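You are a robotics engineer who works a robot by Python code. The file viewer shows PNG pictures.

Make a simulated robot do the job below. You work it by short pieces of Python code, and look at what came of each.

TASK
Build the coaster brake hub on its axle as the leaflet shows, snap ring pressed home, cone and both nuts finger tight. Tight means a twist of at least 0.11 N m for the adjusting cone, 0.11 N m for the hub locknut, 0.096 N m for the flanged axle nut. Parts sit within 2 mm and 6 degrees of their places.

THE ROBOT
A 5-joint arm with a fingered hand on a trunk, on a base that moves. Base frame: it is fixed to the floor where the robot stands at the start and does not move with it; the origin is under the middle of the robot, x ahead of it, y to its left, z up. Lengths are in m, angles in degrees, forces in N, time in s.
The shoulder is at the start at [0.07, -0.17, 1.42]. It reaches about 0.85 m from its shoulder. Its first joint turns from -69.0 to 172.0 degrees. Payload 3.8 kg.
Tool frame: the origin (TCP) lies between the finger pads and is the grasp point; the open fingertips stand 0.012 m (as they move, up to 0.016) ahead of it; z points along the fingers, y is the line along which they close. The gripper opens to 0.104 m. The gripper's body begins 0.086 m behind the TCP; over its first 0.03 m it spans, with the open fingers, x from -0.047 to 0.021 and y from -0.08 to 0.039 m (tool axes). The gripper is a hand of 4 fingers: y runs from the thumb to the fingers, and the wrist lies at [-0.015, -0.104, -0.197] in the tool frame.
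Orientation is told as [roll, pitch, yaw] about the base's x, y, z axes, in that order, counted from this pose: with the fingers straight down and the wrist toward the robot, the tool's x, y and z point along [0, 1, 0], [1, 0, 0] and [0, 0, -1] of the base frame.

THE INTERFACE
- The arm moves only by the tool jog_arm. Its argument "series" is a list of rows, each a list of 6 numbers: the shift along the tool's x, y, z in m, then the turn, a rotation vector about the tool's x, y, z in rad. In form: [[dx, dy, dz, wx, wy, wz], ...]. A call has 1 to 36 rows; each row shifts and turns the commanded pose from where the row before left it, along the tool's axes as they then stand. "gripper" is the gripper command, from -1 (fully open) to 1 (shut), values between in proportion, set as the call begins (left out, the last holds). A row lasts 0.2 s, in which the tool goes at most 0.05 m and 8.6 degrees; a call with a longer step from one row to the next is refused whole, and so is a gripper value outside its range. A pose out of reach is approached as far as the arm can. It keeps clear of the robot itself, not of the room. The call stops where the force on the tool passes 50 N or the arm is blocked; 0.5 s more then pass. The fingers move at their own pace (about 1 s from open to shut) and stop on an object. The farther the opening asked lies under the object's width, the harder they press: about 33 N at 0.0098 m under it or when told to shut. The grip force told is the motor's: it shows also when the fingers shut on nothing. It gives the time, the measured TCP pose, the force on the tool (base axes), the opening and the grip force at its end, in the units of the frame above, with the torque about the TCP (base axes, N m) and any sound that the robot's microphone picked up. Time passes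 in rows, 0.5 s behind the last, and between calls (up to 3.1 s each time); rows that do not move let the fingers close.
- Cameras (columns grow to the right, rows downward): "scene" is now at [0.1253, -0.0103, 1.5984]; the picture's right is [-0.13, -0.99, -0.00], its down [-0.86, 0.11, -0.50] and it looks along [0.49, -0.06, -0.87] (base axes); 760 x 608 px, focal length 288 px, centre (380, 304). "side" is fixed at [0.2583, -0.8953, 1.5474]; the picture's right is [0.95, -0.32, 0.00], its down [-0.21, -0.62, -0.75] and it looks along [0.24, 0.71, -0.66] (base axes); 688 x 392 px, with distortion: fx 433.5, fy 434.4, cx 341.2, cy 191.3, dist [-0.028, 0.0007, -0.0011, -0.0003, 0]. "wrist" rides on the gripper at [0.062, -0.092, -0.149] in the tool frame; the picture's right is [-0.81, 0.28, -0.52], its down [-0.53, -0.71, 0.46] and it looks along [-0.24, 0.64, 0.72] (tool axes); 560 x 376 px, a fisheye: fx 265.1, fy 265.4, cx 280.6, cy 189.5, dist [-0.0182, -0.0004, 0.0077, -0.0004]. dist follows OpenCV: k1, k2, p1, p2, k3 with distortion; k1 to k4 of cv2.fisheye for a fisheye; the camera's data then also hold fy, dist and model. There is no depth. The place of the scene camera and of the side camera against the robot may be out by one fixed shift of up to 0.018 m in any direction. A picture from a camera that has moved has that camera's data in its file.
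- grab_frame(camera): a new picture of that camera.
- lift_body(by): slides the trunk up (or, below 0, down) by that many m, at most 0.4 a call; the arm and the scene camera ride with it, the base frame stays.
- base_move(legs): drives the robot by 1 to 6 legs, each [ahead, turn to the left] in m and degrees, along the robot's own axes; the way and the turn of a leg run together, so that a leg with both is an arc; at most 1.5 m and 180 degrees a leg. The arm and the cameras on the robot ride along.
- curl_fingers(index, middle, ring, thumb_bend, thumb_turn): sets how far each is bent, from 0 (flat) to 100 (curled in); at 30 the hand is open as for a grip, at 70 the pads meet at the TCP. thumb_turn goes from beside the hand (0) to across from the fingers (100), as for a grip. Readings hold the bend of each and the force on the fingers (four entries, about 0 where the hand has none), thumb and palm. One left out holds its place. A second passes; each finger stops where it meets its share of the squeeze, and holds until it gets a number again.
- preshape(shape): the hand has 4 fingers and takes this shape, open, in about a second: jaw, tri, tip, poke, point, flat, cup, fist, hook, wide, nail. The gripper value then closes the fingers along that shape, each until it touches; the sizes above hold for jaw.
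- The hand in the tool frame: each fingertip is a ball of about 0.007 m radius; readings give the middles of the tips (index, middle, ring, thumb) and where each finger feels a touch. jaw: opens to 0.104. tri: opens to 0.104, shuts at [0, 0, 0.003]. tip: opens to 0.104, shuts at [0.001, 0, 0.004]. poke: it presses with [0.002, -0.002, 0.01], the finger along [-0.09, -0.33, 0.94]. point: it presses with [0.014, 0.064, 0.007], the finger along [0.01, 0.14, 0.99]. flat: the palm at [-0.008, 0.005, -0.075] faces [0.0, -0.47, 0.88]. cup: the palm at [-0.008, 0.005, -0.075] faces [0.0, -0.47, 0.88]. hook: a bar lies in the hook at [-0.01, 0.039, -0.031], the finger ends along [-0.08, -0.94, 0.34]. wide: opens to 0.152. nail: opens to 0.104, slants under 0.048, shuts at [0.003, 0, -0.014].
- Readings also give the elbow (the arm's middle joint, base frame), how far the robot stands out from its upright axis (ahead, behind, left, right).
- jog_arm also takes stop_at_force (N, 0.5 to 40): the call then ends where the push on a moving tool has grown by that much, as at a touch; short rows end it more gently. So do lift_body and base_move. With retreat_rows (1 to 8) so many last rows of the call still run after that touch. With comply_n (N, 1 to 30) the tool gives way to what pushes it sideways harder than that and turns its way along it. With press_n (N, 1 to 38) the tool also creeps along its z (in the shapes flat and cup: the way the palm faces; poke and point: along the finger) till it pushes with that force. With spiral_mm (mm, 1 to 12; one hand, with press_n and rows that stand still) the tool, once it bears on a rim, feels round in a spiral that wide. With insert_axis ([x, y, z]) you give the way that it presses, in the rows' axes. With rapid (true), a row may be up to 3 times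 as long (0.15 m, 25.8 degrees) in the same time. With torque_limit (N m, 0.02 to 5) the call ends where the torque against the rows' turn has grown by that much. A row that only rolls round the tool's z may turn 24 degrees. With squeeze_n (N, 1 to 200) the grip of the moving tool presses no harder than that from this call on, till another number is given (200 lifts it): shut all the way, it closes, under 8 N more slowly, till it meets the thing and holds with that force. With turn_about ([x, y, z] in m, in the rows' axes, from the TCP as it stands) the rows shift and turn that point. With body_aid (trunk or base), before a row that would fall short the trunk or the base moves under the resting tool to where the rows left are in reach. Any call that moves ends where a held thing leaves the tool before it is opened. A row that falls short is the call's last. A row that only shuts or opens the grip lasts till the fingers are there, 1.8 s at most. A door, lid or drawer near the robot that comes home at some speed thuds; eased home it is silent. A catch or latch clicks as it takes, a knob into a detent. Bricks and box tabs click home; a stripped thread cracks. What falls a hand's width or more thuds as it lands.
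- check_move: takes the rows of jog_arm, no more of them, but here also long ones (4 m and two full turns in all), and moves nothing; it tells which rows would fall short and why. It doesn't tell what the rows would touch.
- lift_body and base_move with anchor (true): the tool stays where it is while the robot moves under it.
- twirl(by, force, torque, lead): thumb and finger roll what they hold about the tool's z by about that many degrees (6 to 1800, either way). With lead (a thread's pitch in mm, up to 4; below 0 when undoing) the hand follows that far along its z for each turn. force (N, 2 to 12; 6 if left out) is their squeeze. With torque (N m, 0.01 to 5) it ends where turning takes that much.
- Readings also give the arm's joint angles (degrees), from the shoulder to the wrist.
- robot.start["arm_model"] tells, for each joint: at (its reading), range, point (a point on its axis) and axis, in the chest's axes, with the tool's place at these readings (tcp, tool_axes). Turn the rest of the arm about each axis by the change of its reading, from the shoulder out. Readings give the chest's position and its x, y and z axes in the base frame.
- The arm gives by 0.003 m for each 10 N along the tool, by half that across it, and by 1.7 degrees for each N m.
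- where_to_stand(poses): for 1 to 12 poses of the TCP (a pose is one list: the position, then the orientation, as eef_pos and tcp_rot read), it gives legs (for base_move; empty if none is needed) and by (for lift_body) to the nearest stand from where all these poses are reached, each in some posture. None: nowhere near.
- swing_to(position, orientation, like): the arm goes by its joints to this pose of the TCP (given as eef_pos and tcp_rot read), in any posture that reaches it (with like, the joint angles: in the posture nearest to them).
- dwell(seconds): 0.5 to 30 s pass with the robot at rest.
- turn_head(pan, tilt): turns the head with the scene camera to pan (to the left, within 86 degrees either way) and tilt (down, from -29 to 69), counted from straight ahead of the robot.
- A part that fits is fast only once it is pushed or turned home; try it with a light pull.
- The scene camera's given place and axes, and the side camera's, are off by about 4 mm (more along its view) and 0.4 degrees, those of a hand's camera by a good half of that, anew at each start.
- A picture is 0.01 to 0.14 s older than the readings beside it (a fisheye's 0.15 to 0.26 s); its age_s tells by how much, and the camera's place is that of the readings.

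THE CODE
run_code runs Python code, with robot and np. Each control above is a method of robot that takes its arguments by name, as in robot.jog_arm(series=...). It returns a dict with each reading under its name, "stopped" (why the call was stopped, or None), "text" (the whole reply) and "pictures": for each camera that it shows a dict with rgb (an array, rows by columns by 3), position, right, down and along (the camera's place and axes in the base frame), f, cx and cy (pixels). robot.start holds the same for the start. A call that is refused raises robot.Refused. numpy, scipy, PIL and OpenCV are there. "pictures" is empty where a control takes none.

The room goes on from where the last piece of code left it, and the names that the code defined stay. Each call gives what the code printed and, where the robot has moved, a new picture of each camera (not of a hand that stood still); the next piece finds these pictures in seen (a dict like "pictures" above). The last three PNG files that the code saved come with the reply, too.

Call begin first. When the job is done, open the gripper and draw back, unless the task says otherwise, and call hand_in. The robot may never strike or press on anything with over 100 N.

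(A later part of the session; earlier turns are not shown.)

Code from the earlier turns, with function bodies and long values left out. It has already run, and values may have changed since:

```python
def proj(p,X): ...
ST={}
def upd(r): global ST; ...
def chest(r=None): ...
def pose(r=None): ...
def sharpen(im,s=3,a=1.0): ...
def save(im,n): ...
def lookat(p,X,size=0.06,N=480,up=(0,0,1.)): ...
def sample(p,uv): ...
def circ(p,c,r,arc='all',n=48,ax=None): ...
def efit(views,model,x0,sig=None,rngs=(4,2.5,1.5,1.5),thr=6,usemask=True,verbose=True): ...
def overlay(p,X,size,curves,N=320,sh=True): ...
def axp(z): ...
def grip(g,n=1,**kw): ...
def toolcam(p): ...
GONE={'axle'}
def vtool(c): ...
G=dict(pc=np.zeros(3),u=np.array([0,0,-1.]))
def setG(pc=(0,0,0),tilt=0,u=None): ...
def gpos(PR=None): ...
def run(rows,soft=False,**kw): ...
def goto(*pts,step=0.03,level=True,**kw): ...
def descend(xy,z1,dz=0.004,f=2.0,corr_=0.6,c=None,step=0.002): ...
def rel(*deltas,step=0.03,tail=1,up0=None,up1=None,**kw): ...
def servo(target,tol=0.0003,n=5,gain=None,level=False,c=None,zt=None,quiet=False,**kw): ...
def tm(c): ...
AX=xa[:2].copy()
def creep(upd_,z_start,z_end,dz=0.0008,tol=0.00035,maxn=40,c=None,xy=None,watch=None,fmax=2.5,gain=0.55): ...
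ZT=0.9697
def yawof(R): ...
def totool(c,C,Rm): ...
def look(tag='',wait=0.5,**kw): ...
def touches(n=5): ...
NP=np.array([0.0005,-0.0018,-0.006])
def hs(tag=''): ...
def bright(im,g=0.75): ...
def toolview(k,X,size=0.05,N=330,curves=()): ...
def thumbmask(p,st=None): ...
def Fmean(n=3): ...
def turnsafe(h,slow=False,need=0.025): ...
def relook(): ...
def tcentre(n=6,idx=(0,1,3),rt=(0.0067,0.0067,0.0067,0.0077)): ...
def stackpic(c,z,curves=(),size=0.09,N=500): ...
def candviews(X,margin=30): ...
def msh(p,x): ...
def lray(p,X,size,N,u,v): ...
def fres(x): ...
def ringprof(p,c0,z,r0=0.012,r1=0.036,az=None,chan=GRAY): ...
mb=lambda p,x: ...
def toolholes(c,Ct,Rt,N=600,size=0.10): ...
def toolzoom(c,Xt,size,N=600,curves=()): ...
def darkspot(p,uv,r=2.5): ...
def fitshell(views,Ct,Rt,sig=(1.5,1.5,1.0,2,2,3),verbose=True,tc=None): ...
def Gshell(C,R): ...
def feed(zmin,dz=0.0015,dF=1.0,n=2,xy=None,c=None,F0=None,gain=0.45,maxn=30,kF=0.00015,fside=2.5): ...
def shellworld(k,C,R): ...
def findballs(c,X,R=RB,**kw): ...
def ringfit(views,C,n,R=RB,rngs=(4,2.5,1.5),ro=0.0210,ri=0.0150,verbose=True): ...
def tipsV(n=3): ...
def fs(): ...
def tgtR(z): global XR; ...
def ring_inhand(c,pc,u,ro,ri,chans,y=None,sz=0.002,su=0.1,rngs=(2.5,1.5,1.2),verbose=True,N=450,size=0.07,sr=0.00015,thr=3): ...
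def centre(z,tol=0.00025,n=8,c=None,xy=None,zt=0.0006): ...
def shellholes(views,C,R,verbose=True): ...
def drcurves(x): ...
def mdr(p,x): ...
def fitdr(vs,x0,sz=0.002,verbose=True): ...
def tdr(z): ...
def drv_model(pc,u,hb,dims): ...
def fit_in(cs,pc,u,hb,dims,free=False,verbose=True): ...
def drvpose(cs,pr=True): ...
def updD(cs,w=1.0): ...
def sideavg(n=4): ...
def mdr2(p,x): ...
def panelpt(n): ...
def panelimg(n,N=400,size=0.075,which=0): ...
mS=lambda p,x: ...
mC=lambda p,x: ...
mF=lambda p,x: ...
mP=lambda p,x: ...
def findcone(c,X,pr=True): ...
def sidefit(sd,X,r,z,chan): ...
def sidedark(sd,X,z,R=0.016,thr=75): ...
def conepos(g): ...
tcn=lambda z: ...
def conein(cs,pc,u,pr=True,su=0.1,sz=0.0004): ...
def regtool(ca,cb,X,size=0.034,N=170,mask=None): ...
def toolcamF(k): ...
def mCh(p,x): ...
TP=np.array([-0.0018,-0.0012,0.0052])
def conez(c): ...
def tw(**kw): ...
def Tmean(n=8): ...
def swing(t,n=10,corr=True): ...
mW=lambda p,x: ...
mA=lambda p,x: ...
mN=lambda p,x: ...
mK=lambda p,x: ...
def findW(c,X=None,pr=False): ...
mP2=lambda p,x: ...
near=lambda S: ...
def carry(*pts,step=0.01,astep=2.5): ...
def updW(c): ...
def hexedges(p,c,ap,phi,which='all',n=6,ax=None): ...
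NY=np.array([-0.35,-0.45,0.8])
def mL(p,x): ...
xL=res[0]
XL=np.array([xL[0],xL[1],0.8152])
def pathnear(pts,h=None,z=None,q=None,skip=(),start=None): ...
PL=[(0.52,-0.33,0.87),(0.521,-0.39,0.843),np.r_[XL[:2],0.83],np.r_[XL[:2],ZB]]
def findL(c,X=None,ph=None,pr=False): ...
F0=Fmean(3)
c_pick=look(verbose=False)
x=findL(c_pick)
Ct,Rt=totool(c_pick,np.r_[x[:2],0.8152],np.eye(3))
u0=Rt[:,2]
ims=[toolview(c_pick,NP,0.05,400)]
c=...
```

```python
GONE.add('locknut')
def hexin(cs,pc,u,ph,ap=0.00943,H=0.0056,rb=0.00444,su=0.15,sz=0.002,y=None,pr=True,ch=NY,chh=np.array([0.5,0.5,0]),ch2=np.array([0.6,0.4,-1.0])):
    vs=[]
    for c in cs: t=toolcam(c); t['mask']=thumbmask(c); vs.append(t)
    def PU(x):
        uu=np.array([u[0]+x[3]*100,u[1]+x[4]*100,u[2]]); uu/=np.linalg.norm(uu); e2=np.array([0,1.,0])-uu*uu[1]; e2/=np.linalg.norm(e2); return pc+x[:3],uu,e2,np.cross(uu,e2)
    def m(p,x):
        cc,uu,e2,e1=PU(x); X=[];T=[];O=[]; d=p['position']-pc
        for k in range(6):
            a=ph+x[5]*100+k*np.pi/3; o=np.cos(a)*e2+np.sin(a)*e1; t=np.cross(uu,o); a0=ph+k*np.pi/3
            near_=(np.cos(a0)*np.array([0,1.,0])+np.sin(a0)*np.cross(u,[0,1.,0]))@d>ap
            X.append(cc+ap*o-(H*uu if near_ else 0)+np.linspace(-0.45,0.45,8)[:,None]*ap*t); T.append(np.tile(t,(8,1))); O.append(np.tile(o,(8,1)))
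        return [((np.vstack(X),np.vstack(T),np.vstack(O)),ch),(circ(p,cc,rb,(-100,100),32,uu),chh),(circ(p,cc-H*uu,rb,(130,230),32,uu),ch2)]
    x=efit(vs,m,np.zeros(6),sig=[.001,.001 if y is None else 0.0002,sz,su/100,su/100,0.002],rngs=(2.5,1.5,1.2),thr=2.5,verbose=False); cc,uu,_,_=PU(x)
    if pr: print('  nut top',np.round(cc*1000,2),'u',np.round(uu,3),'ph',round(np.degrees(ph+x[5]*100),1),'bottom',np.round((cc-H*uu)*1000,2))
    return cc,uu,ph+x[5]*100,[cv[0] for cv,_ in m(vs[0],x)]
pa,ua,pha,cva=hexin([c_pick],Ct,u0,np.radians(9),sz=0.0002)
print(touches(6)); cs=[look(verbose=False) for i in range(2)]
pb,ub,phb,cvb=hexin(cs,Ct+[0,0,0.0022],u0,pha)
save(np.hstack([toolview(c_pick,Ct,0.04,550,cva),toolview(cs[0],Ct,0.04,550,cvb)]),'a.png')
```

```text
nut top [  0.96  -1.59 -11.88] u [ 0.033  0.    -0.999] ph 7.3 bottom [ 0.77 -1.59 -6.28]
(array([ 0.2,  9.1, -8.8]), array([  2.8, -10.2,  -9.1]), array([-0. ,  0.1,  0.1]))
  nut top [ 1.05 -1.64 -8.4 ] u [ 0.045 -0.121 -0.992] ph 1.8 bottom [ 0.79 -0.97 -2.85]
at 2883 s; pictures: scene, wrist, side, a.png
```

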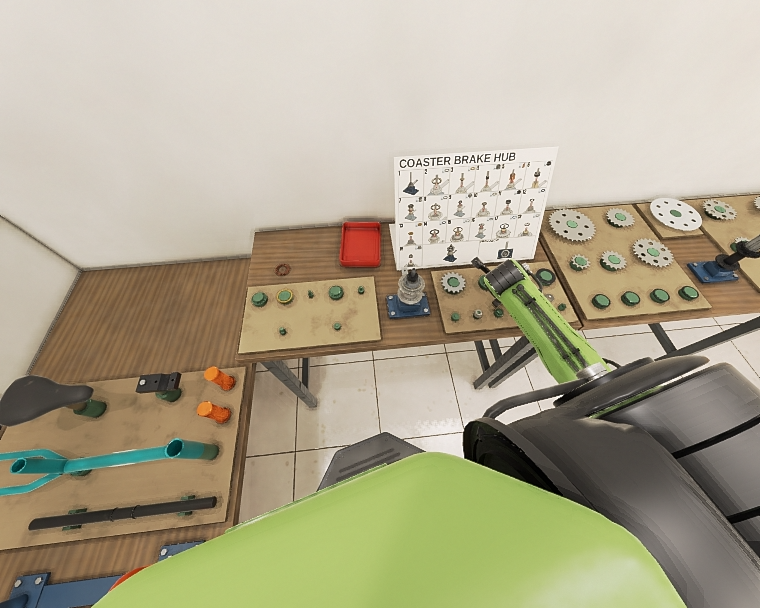

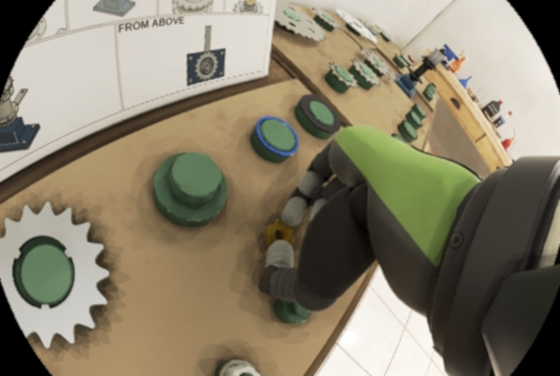

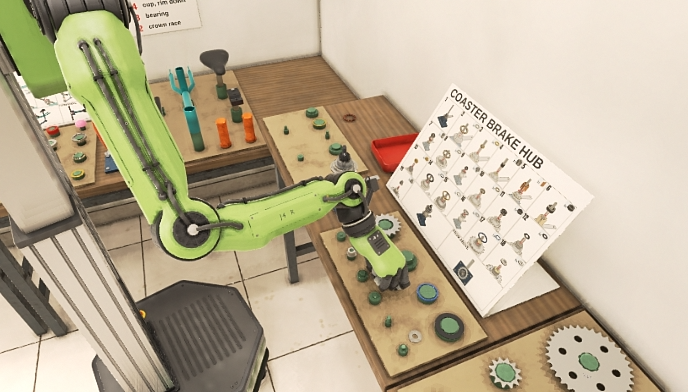

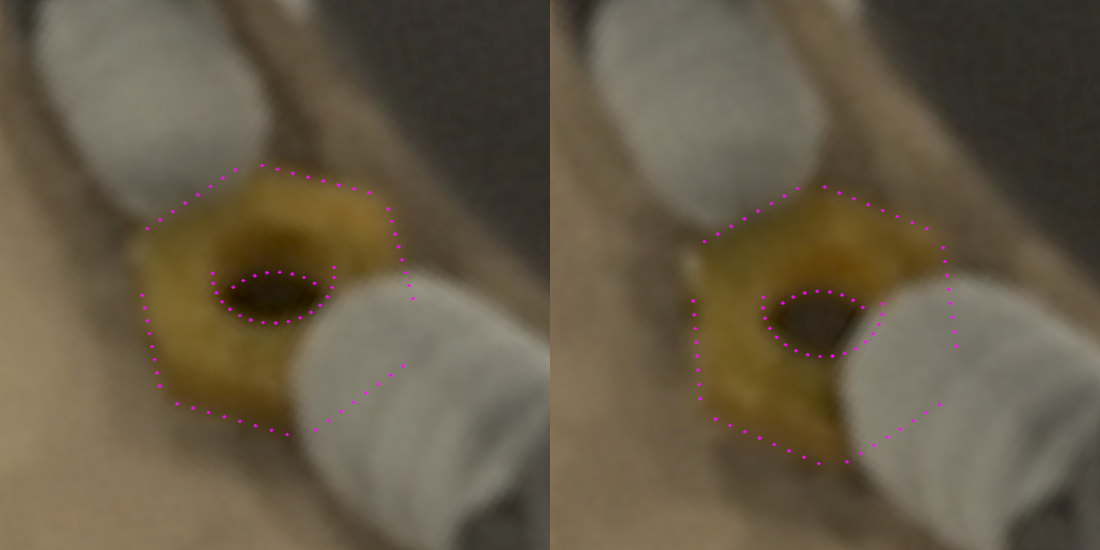

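```python
setG(pb-0.0056*ub,u=u0); print(gpos())
carry((0.53,-0.385,0.818),(0.535,-0.345,0.818),step=0.008); hs()
cs=[look(verbose=False) for i in range(2)]; pb,ub,phb,cvb=hexin(cs,pb,ub,phb)
r=upd(robot.dwell(seconds=8)); hs()
cs=[look(verbose=False) for i in range(2)]; pb,ub,phb,cvb=hexin(cs,pb,ub,phb)
save(toolview(cs[0],Ct,0.04,550,cvb),'a.png')
```

```text
(array([ 0.5208, -0.4109,  0.8133]), array([ 0.0041, -0.0008,  1.    ]))
 open 0.0154 ff 2.6 2.8 touch [[-0.1, 9.0, -9.3], [2.8, -10.1, -8.7]] q [ -6.  34.  95. -70.  67.]
  nut top [ 0.88 -1.15 -7.81] u [ 0.026 -0.144 -0.989] ph 5.5 bottom [ 0.73 -0.34 -2.27]
 open 0.0154 ff 2.6 2.8 touch [[-0.1, 9.0, -9.1], [3.0, -9.8, -9.0]] q [ -6.  34.  95. -70.  67.]
  nut top [ 0.28 -0.53 -6.53] u [ 0.017 -0.156 -0.988] ph 2.0 bottom [ 0.18  0.35 -1.  ]
at 2896 s; pictures: scene, wrist, side, a.png
```

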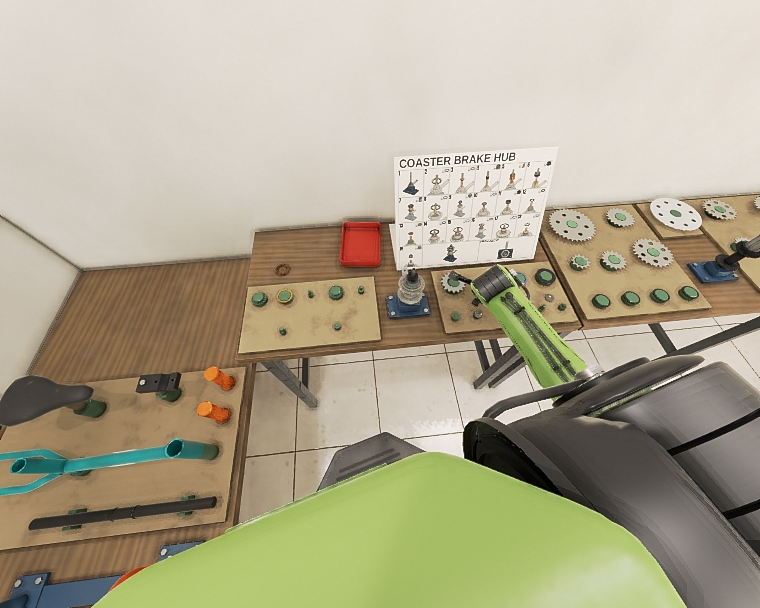

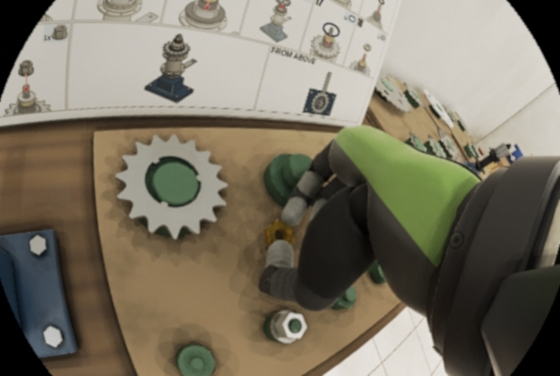

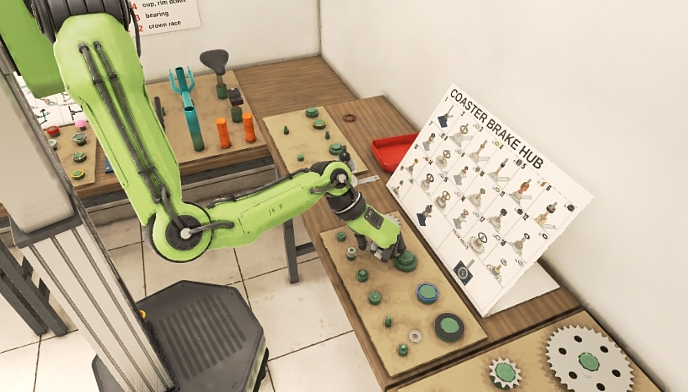

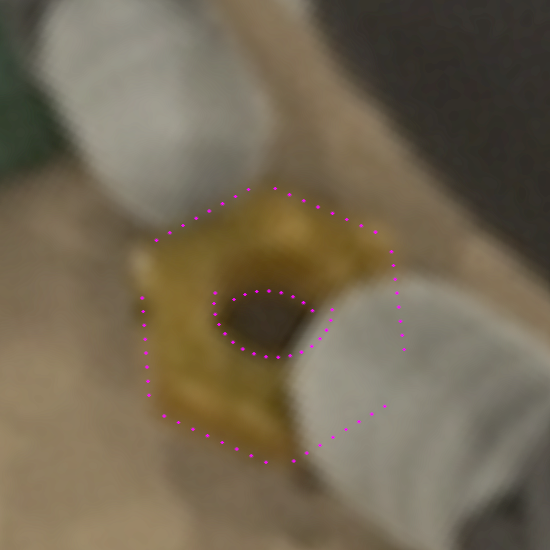

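```python
def nutpose(cs,pr=True):
    return hexin(cs,np.array([0.0014,-0.0024,-0.0092]),np.array([0.03,-0.11,-0.993]),np.radians(2),y=-0.0024,pr=pr)
pb,ub,phb,cvb=nutpose(cs)
carry((0.53,-0.34,0.86),step=0.006)
setG(pb-0.0056*ub,u=ub)
pathnear([(0.52,-0.32,0.88),(0.50,-0.26,0.99),axp(0.99),axp(0.95)],skip=('stand',))
carry((0.52,-0.32,0.88),(0.50,-0.26,0.99),step=0.008,astep=2); hs()
carry(axp(0.99),step=0.008); c=relook(); hs(); pb,ub,phb,cvb=nutpose([c,look(verbose=False)])
save(toolview(c,Ct,0.04,550,cvb),'a.png')
```

```text
nut top [ 1.62 -2.33 -9.73] u [ 0.027 -0.117 -0.993] ph 2.6 bottom [ 1.47 -1.67 -4.17]
[ 0.52 -0.32  0.88] q [   4.   30.  101. -106.   92.] yaw -77 cond 11.8 err 0.0 {}
[ 0.5  -0.26  0.99] q [   5.   30.  126. -115.   67.] yaw -48 cond 9.6 err 0.0138 {}
[ 0.523 -0.148  0.99 ] q [  13.   14.  123. -109.   32.] yaw -14 cond 5.2 err 0.0138 {}
[ 0.523 -0.148  0.95 ] q [   8.   14.  119. -100.   31.] yaw -12 cond 3.7 err 0.0 {'arm-axle': 6}
Traceback (most recent call last):
  File "code377", line 7, in <module>
    carry((0.52,-0.32,0.88),(0.50,-0.26,0.99),step=0.008,astep=2); hs()
    ~~~~~^^^^^^^^^^^^^^^^^^^^^^^^^^^^^^^^^^^^^^^^^^^^^^^^^^^^^^^^
  File "code363", line 6, in carry
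    return run(grows(ds,step,um,None,astep)+[[0]*6])
               ~~~~~^^^^^^^^^^^^^^^^^^^^^^^
  File "code29", line 20, in grows
    b=a+np.array(d,float); qb,e=ikG(b,q,up1); assert e<1e-3,('unreachable',b,e,qb)
                                                     ^^^^^^
AssertionError: ('unreachable', array([ 0.5 , -0.26,  0.99]), np.float64(0.0138086641323515), array([   4.8969,   30.0074,  125.6265, -115.    ,   66.7174]))
at 2899 s; pictures: scene, wrist, side
```

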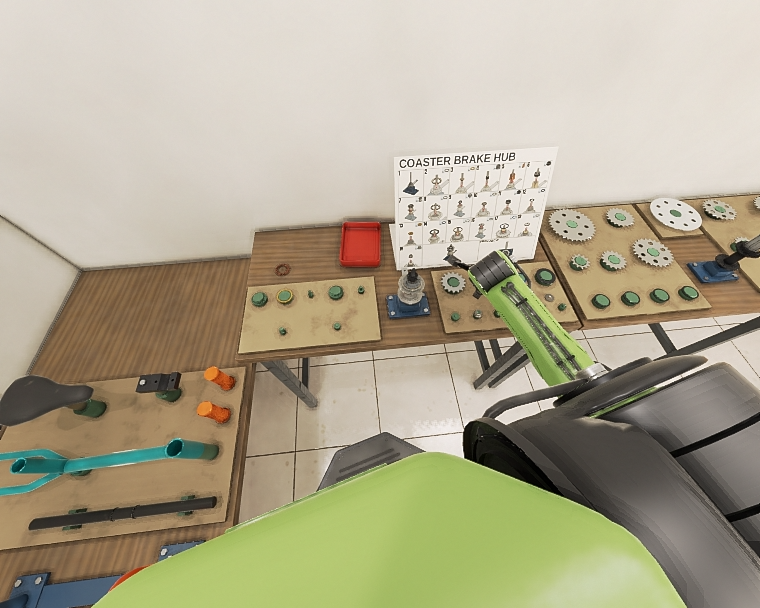

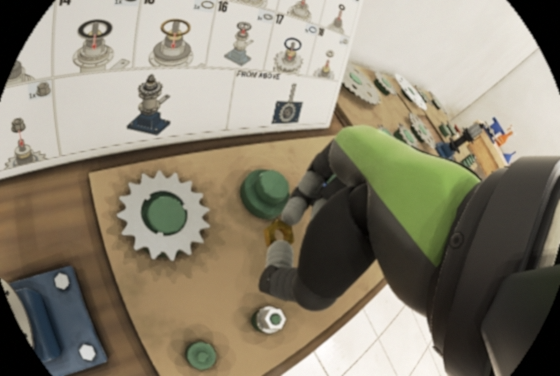

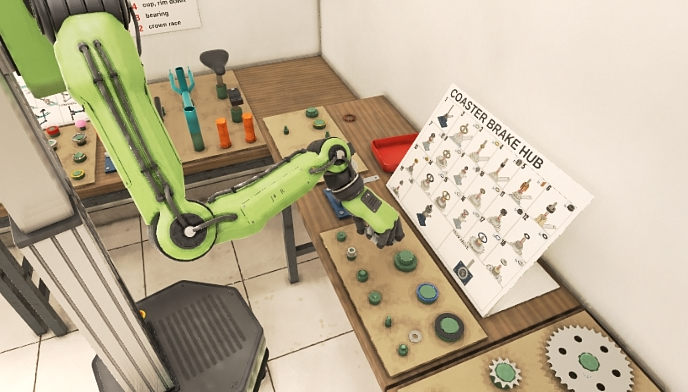

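```python
uN=G['u'].copy(); setG(G['pc'],u=u0)
r=upd(robot.lift_body(by=0.085,stop_at_force=25)); print(r['stopped'],chest()[0],gpos()); hs()
pathnear([(0.51,-0.26,0.99),axp(0.99)],skip=('stand',))
carry((0.51,-0.26,0.99),step=0.008,astep=2); hs()
setG(G['pc'],u=uN); pathnear([axp(0.99),axp(0.95)],skip=('stand',))
carry(axp(0.99),step=0.008,astep=1.5); c=relook(); hs(); pb,ub,phb,cvb=nutpose([c,look(verbose=False)])
save(toolview(c,Ct,0.04,550,cvb),'a.png')
```

```text
None [ 0.0006 -0.0549  1.4116] (array([ 0.5302, -0.3384,  0.9444]), array([-0.002 ,  0.0019,  1.    ]))
 open 0.0154 ff 2.6 2.7 touch [[-0.7, 9.0, -8.7], [1.6, -10.7, -8.2]] q [ -5.  35. 103. -83.  72.]
[ 0.51 -0.26  0.99] q [ -6.  30. 118. -88.  57.] yaw -30 cond 4.8 err 0.0 {}
[ 0.523 -0.148  0.99 ] q [  0.  14. 117. -82.  25.] yaw -3 cond 4.1 err 0.0 {}
 open 0.0154 ff 2.5 2.6 touch [[-0.3, 9.2, -9.2], [2.0, -10.3, -7.6]] q [ -6.  30. 118. -88.  57.]
[ 0.523 -0.148  0.99 ] q [  5.  13. 114. -91.  29.] yaw -10 cond 5.0 err 0.0 {}
[ 0.523 -0.148  0.95 ] q [  3.  12. 108. -83.  28.] yaw -8 cond 3.5 err 0.0 {'arm-axle': 6}
 loc n=106+0 med=0.40 w=[-0.2 -0.   1.2  1.8  0.4  1.6] sdTCP=[0.11 0.11 0.1 ]
 open 0.0154 ff 2.5 2.8 touch [[0.1, 9.2, -9.0], [2.3, -10.1, -8.0]] q [  5.  13. 114. -91.  30.]
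  nut top [ 1.32 -2.43 -8.89] u [-0.149 -0.17  -0.974] ph 9.4 bottom [ 2.15 -1.48 -3.43]
at 2913 s; pictures: scene, wrist, side, a.png
```

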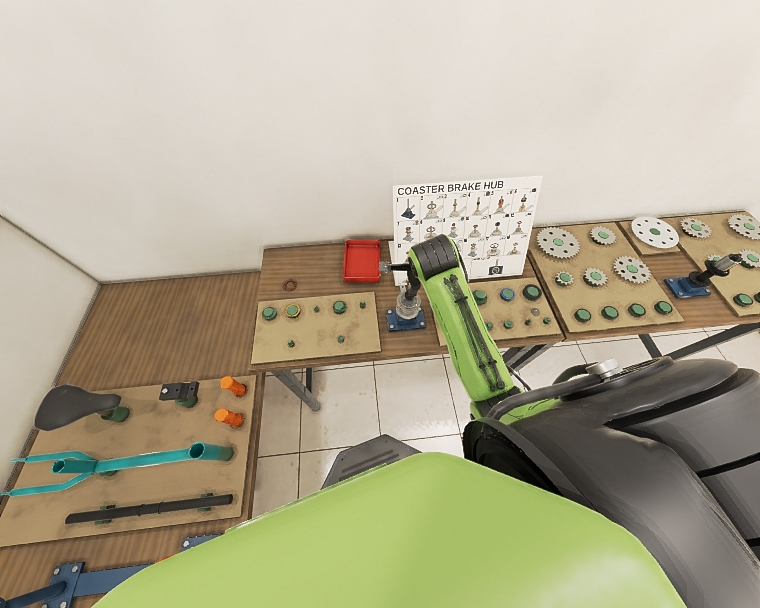

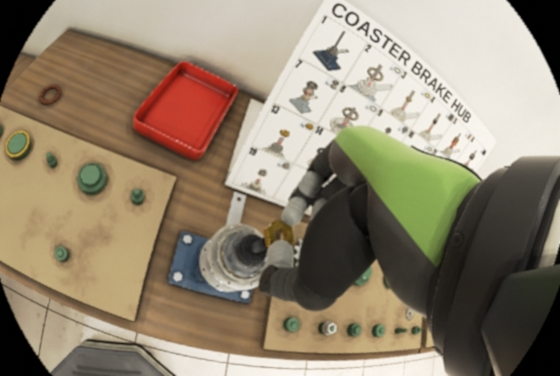

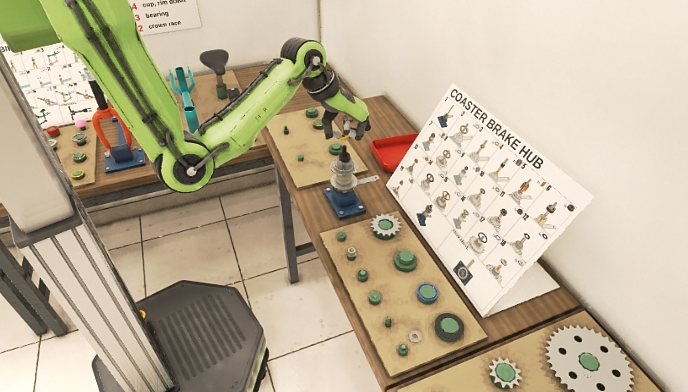

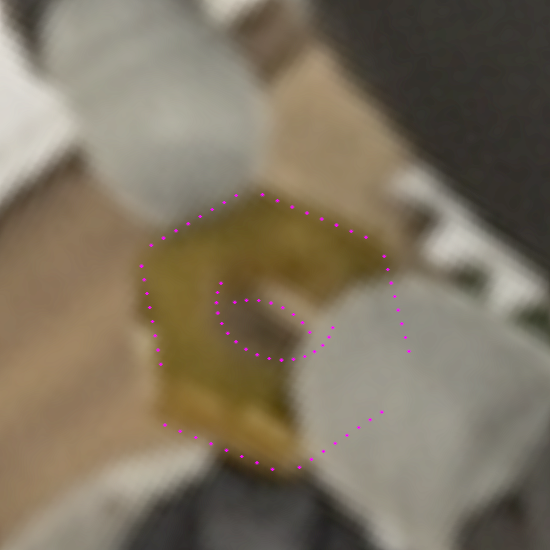

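```python
setG((0.0013,-0.0016,-0.0035),u=(0.02,-0.135,-0.99))
c=servo(axp(ZT+0.003),tol=0.0005,level=True,n=3); hs(); c_a=c
def updN(c):
    c['note']=str([None if t is None else np.round(np.array(t)*1000,1).tolist() for t in (ST.get('touch') or [None]*4)][::3]); return ST['opening']<0.012
save(np.hstack([toolview(c,Ct+[0,0,0.004],0.04,550),bright(sharpen(lookat(sideavg(3),axp(ZT+0.02),0.08,550),2))]),'a.png')
```

```text
servo 0: err mm [  0.52  -0.54 -16.63] tilt deg [-1.22 -0.43] n 107 F [0.4, 0.0, -0.1] 
  servo 1: err mm [-0.77  0.09 -0.92] tilt deg [0.18 0.2 ] n 113 F [0.2, -0.2, 0.2] 
  servo 2: err mm [ 0.17 -0.65  0.22] tilt deg [0.22 0.09] n 110 F [-0.5, 0.2, 0.5] 
  servo 3: err mm [0.1  0.52 0.4 ] tilt deg [0.17 0.2 ] n 110 F [-0.4, 0.5, -0.5] 
 open 0.0154 ff 2.5 2.7 touch [[0.6, 9.1, -8.6], [1.7, -9.7, -7.9]] q [  5.  13. 111. -89.  28.]
at 2917 s; pictures: scene, wrist, side, a.png
```

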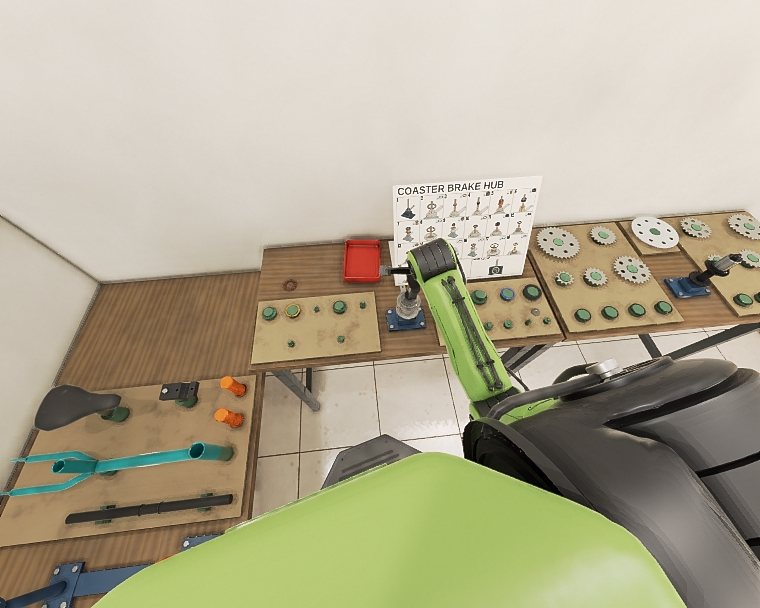

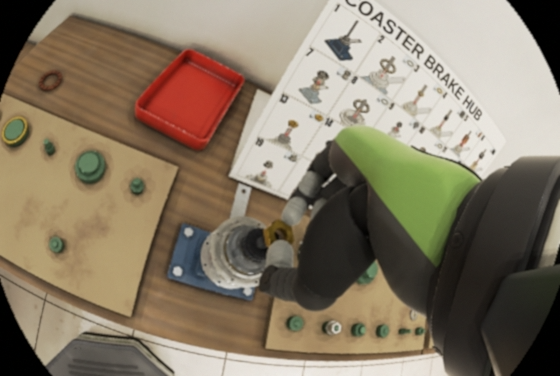

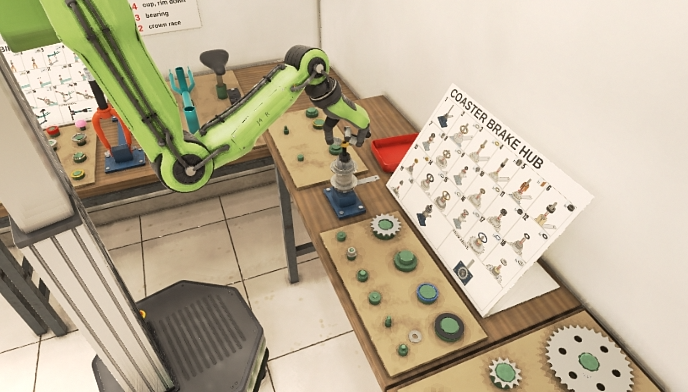

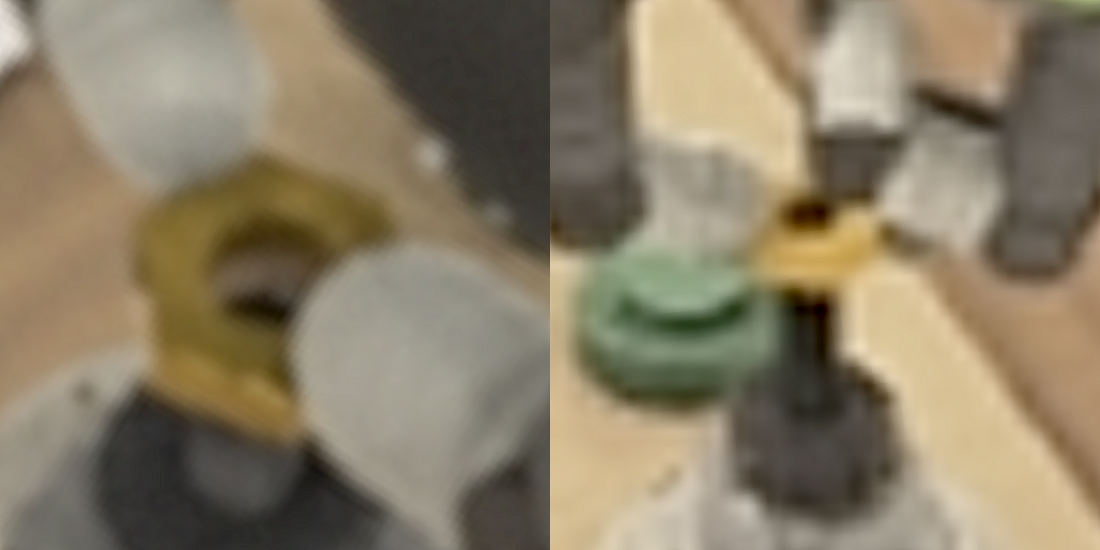

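```python
F0=Fmean(3)
H=creep(updN,ZT+0.0026,ZT-0.008,dz=0.0012,tol=0.0008,maxn=18,gain=0.4,fmax=3)
save(np.hstack([toolview(k,Ct+[0,0,0.004],0.04,380) for k in (H[0],H[len(H)//3],H[2*len(H)//3],H[-1])]),'a.png')
```

```text
0: z 972.32 err [0.01 0.51] F [0.5 0.1 0.4] ff 2.4 2.7 open 0.0154 [[-0.1, 9.9, -9.3], [2.0, -9.8, -7.3]]
  1: z 971.08 err [-0.13 -0.12] F [ 0.2  0.5 -0.3] ff 2.6 2.7 open 0.0154 [[0.2, 8.9, -8.7], [2.4, -10.0, -8.1]]
  2: z 969.84 err [-0.09  0.04] F [0.3 0.1 0.3] ff 2.5 2.8 open 0.0154 [[0.3, 8.6, -10.0], [1.9, -10.0, -8.0]]
  3: z 968.75 err [ 0.78 -0.09] F [0.8 0.  0.5] ff 2.5 2.7 open 0.0154 [[-0.4, 9.1, -9.1], [2.5, -9.7, -8.3]]
  4: z 967.86 err [0.17 0.06] F [ 0.3 -0.1  0.8] ff 2.9 2.4 open 0.0156 [[-0.1, 9.1, -10.1], [0.4, -9.8, -8.7]]
  5: z 967.09 err [0.25 0.38] F [-0.3 -0.5  1.9] ff 3.2 2.6 open 0.0157 [[0.0, 9.1, -10.3], [0.8, -10.3, -8.4]]
  6: z 965.52 err [ 1.08 -0.38] F [ 1.1 -0.6 -0.1] ff 2.4 2.2 open 0.0145 [[1.7, 9.6, -12.2], [1.2, -9.0, -8.3]]
  7: z 965.35 err [0.29 0.02] F [-0.8  1.2  0.7] ff 2.4 3.2 open 0.0145 [[2.3, 9.2, -11.7], [3.1, -10.3, -8.2]]
  8: z 964.49 err [0.37 0.11] F [-1.1  1.3  1.4] ff 2.3 2.9 open 0.0145 [[1.5, 9.3, -11.6], [2.3, -9.5, -7.7]]
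  9: z 963.42 err [0.46 0.14] F [-0.5  1.9 -0.1] ff 2.4 2.8 open 0.0145 [[2.1, 9.2, -11.9], [2.3, -9.9, -9.1]]
  10: z 962.54 err [-0.05  0.16] F [-1.6  1.8 -0.3] ff 2.5 4.1 open 0.0148 [[0.8, 7.8, -10.8], [3.8, -11.0, -7.8]]
  11: z 961.88 err [ 0.31 -0.04] F [-1.6 -0.6  2.5] ff 5.2 7.5 open 0.0144 [[3.2, 7.9, -11.9], [2.8, -9.8, -8.1]]
  disturbed
at 2931 s; pictures: scene, wrist, side, a.png
```

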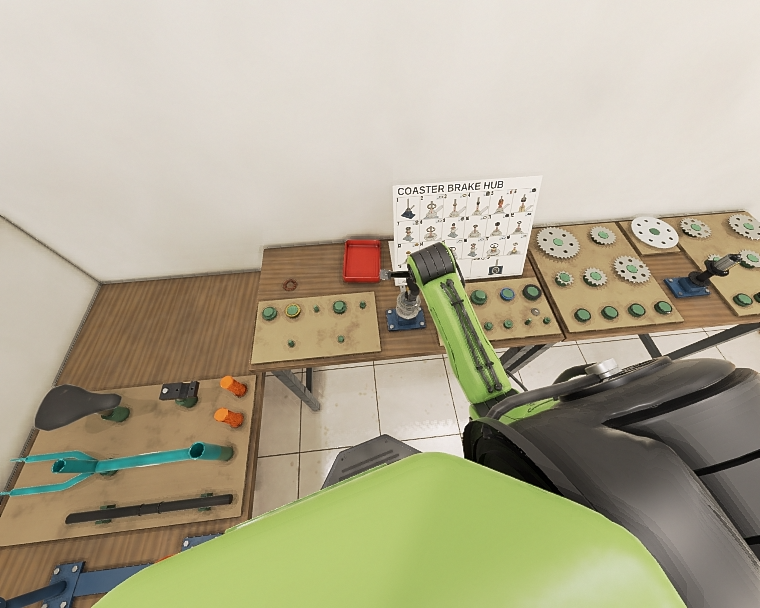

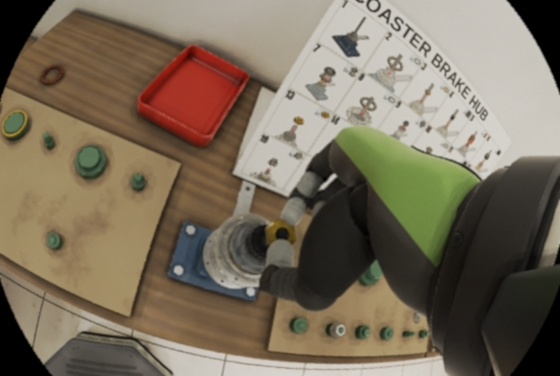

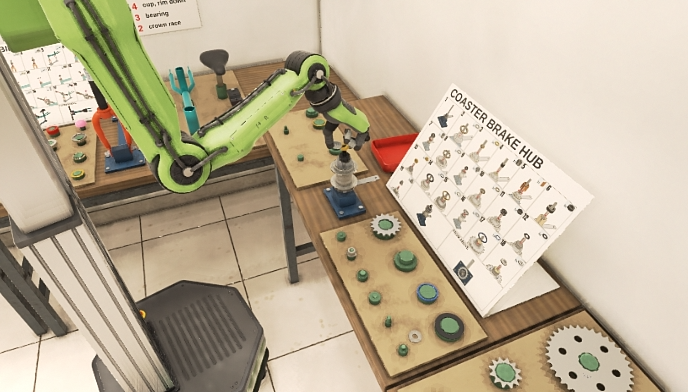

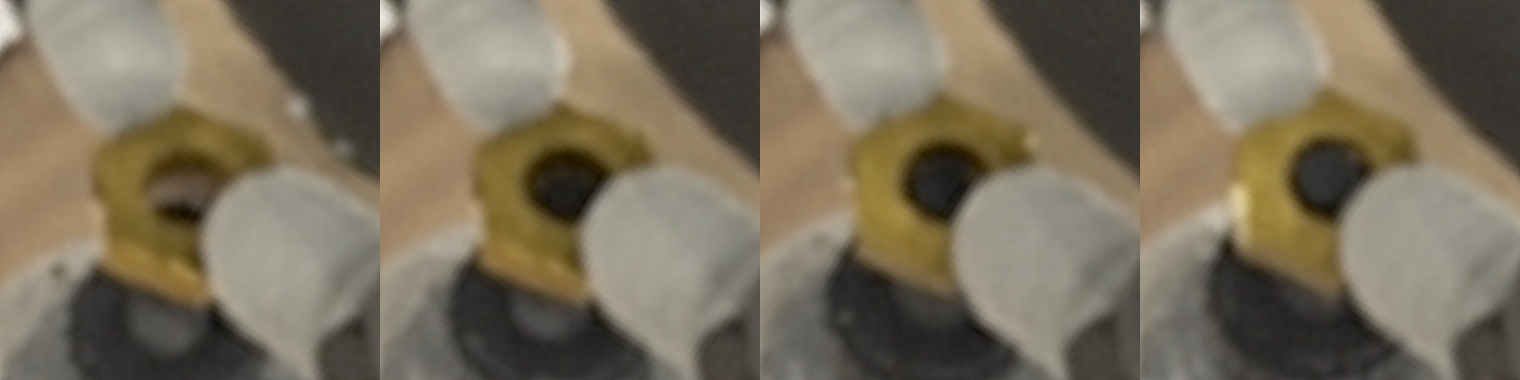

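```python
print(Fmean(2)-F0)
grip(0.45,10); hs(); c1=look(verbose=False); print(Fmean(2)-F0)
save(np.hstack([bright(sharpen(lookat(c1,axp(0.958),0.05,550),2)),bright(sharpen(lookat(sideavg(3),axp(ZT+0.005),0.08,550),2))]),'a.png')
```

```text
[-1.1833 -0.1067  3.61  ]
 open 0.0281 ff 0.0 0.1 touch [None, None] q [  4.  12. 109. -87.  28.]
[ 0.2567 -0.1267  0.165 ]
at 2936 s; pictures: scene, wrist, side, a.png
```

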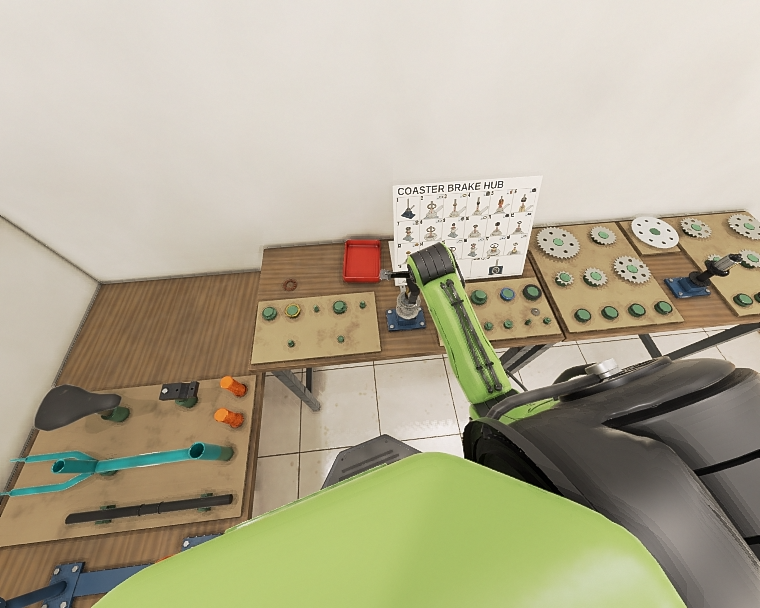

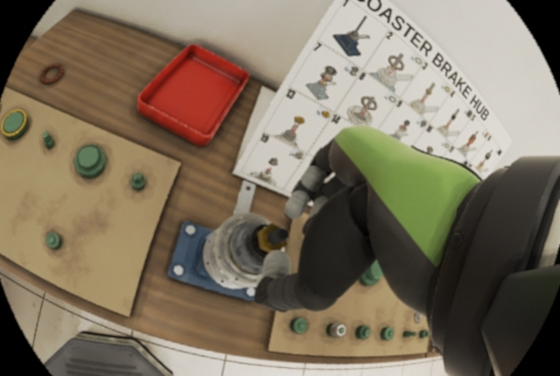

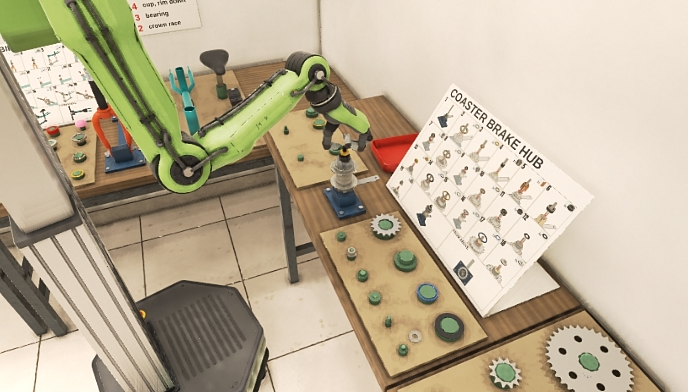

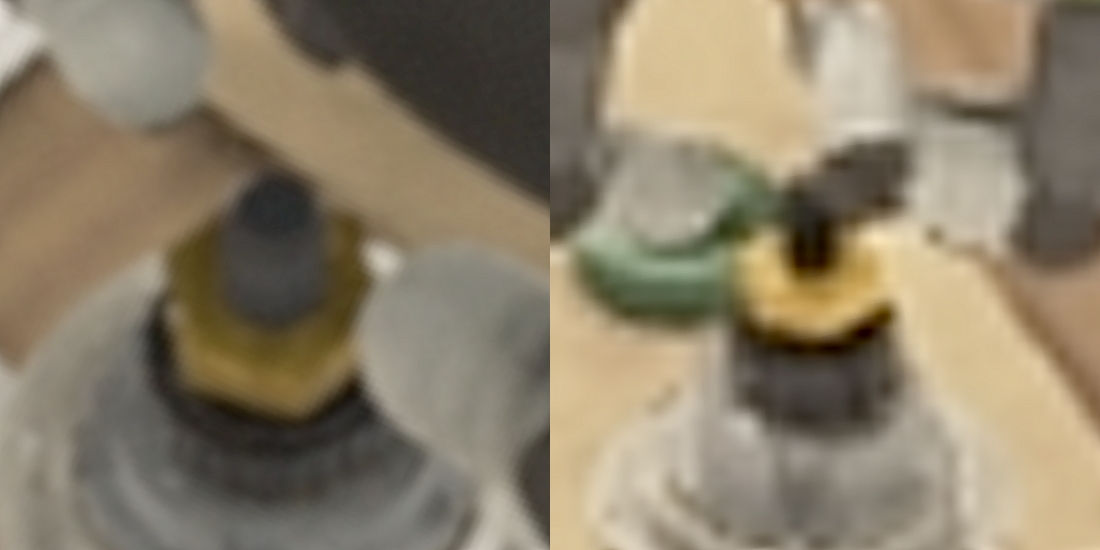

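```python
rel((0,0,0.03),step=0.006,stop_at_force=3,soft=True)
setG(NP,0); carry(axp(1.0),astep=3); upd(robot.preshape(shape='tip')); grip(0.38,3,squeeze_n=12); setG(TP,0)
VD=[]
for d in [(0.50,-0.19,0.99),(0.51,-0.215,0.945),(0.535,-0.22,0.915)]:
    goto(d,step=0.015); VD.append(look())
def mLh(p,x,ap=0.00943,H=0.0056):
    c0=np.r_[x[0],x[1],x[2]]; X,T,O=hexedges(p,c0,ap,x[3]*100,n=8); d=p['position']-c0; near_=O@d>ap; X=X.copy(); X[near_,2]-=H
    dd=d[:2]/np.linalg.norm(d[:2]); lat=np.abs((X[:,0]-x[0])*dd[1]-(X[:,1]-x[1])*dd[0]); keep=near_|(np.abs((X[:,0]-AX[0])*dd[1]-(X[:,1]-AX[1])*dd[0])>0.0)
    return [((X,T,O),NY)]
def fitnut(vs,z0_,pr=True,m=mLh):
    best=None
    for ph in (0,15,30,45):
        x=efit([tm(k) for k in vs],m,[AX[0],AX[1],z0_,np.radians(ph)/100],sig=[.0002,.0002,.002,.002],rngs=(2.5,1.5,1.2),thr=3,verbose=False)
        sc=0
        for k in vs:
            cv,ch=m(k,x)[0]; uv=proj(k,cv[0]+0.0007*cv[2]); uv2=proj(k,cv[0]-0.0007*cv[2]); sc+=np.maximum(0,(sample(k,uv)-sample(k,uv2))@ch).sum()
        if best is None or sc>best[0]: best=(sc,x)
    x=best[1]
    if pr: print('  nut xy',np.round((x[:2]-AX)*1000,2),'top',round(x[2]*1000,2),'flat',round(np.degrees(x[3]*100)%60,1))
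    return x
xh=fitnut(VD,0.955)
save(np.hstack([bright(overlay(k,axp(0.95),0.05,[cv[0] for cv,ch in mLh(k,xh)],500)) for k in VD]),'a.png')
```

```text
loc n=109+0 med=0.41 w=[-0.2  1.2  0.4  2.8  0.9  1. ] sdTCP=[0.15 0.16 0.18]
 loc n=141+26 med=0.42 w=[1.3 0.3 0.5 1.5 1.6 0.4] sdTCP=[0.09 0.09 0.14]
 loc n=122+54 med=0.43 w=[0.8 0.7 1.1 0.5 1.9 1.1] sdTCP=[0.07 0.08 0.13]
  nut xy [-0.06 -0.14] top 956.72 flat 54.4
at 2948 s; pictures: scene, wrist, side, a.png
```

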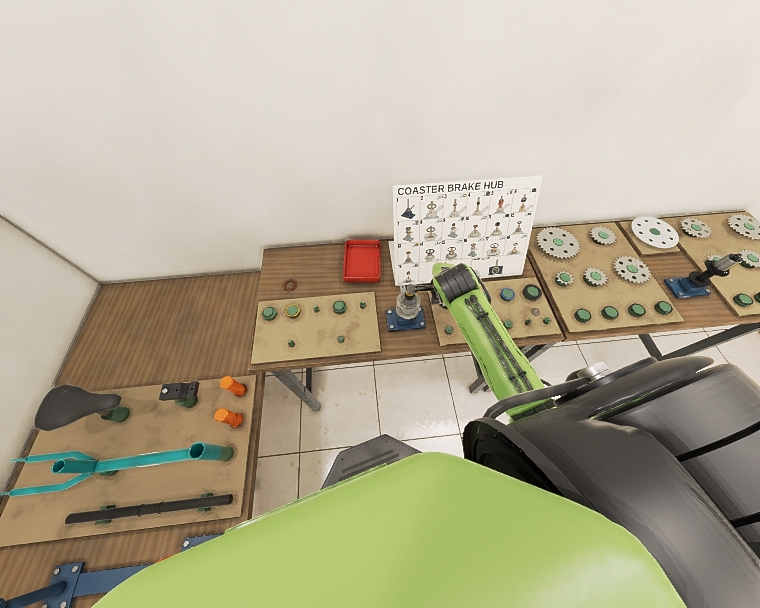

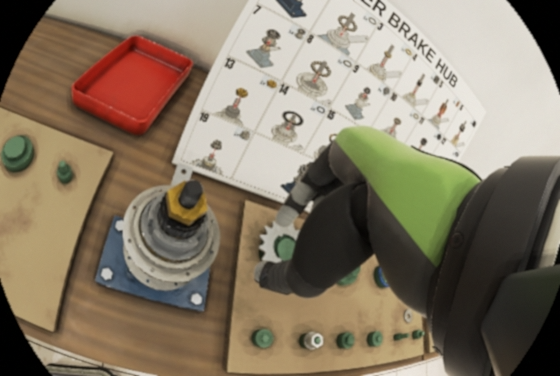

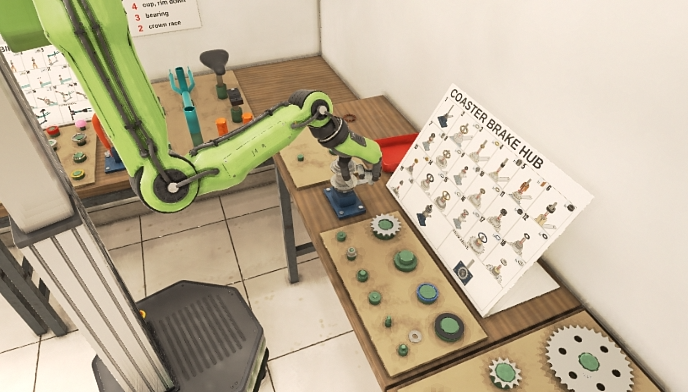

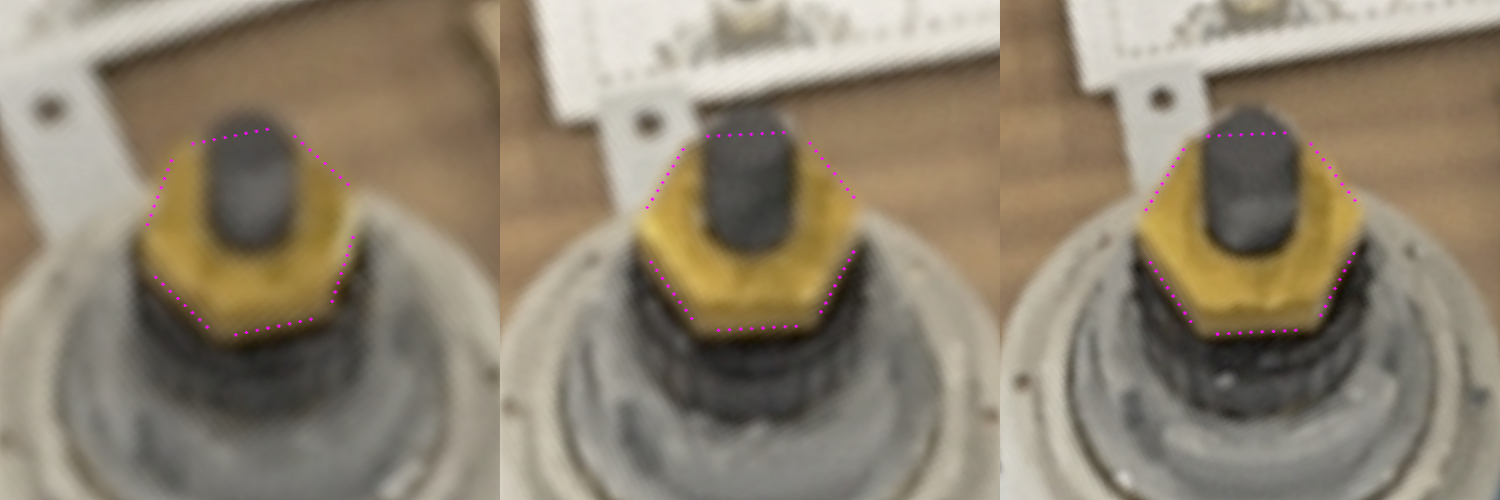

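```python
goto((0.53,-0.21,0.985),step=0.02); goto(axp(0.985),step=0.015); c=servo(axp(0.975),tol=0.0005,level=True,n=2)
c=descend(AX,0.956,dz=0.01,f=2,c=c); c=centre(0.9535,n=6,tol=0.0003,zt=0.0004,c=c); c_a=c; F0=Fmean(3); fitnut([c],0.9567)
r=tw(by=720,force=6,lead=1.4)
c=look(verbose=False); print(gpos(vtool(c))[0]*1000); xh=fitnut([c],0.954)
save(np.hstack([bright(sharpen(lookat(c_a,axp(0.95),0.05,500),2)),bright(overlay(c,axp(0.95),0.05,[cv[0] for cv,ch in mLh(c,xh)],500))]),'a.png')
```

```text
servo 0: err mm [ -1.74  -3.4  -10.59] tilt deg [-0.08 -0.41] n 52 F [-0.7, 0.4, 0.0] 
  servo 1: err mm [-0.32 -0.19 -0.31] tilt deg [-0.09 -0.02] n 53 F [-0.7, -0.3, 0.4] 
  z 964.4 xy err [ 1.15 -0.42] F [-1.0, 0.0, 0.0] ff [0.1, 0.0, 0.0, 0.0, 0.0, 0.0] open 0.0326
  z 955.6 xy err [0.73 0.1 ] F [-0.1, 0.0, -0.5] ff [0.0, 0.0, 0.1, 0.1, 0.1, 0.0] open 0.0326
  centred in 6 err [-0.57 -0.1   0.28] tilt [0.03 0.  ] F [-0.2, 0.8, 0.0] ff 0.1 0.1
  nut xy [0.01 0.1 ] top 955.29 flat 59.4
{'by': 720, 'force': 6, 'lead': 1.4} -> ['fingers rolled: 721.0', 'strokes: 17'] None open 0.0208
[ 523.0801 -147.4551  950.8107]
  nut xy [0.1  0.15] top 953.45 flat 20.2
at 3001 s; pictures: scene, wrist, side, a.png
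```

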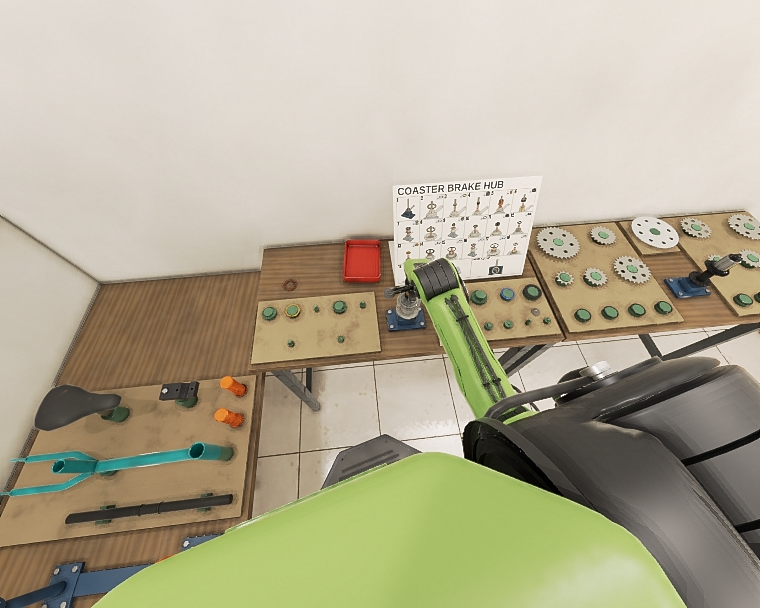

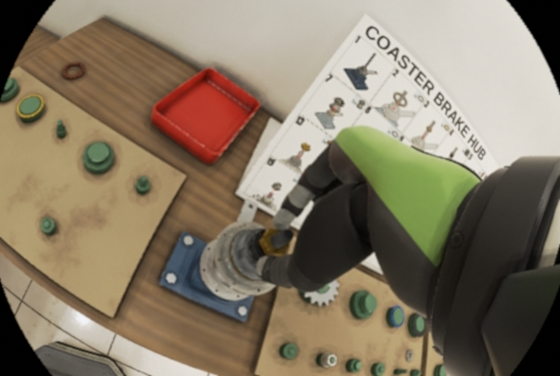

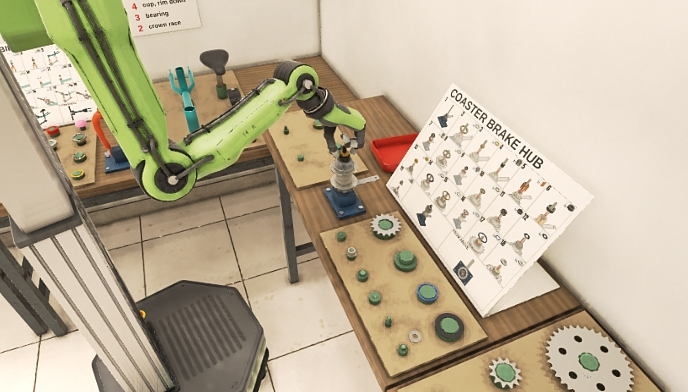

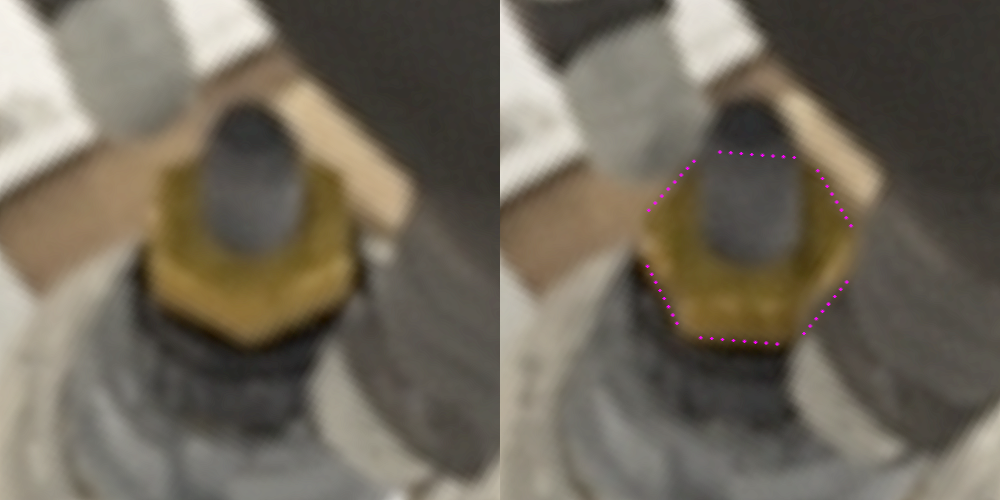

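```python
r=tw(by=600,force=6,lead=0.4)
c=look(verbose=False); print(gpos(vtool(c))[0]*1000,r['ft_force']); xh=fitnut([c],0.952)
save(np.hstack([bright(sharpen(lookat(c,axp(0.95),0.05,500),2)),bright(overlay(c,axp(0.95),0.05,[cv[0] for cv,ch in mLh(c,xh)],500))]),'a.png')
```

```text
{'by': 600, 'force': 6, 'lead': 0.4} -> ['fingers rolled: 598.0', 'strokes: 15'] None open 0.0214
[ 522.7413 -147.5007  950.2446] [-0.4, 0.6, -0.3]
  nut xy [ 0.02 -0.01] top 951.85 flat 16.5
at 3034 s; pictures: scene, wrist, side, a.png
```

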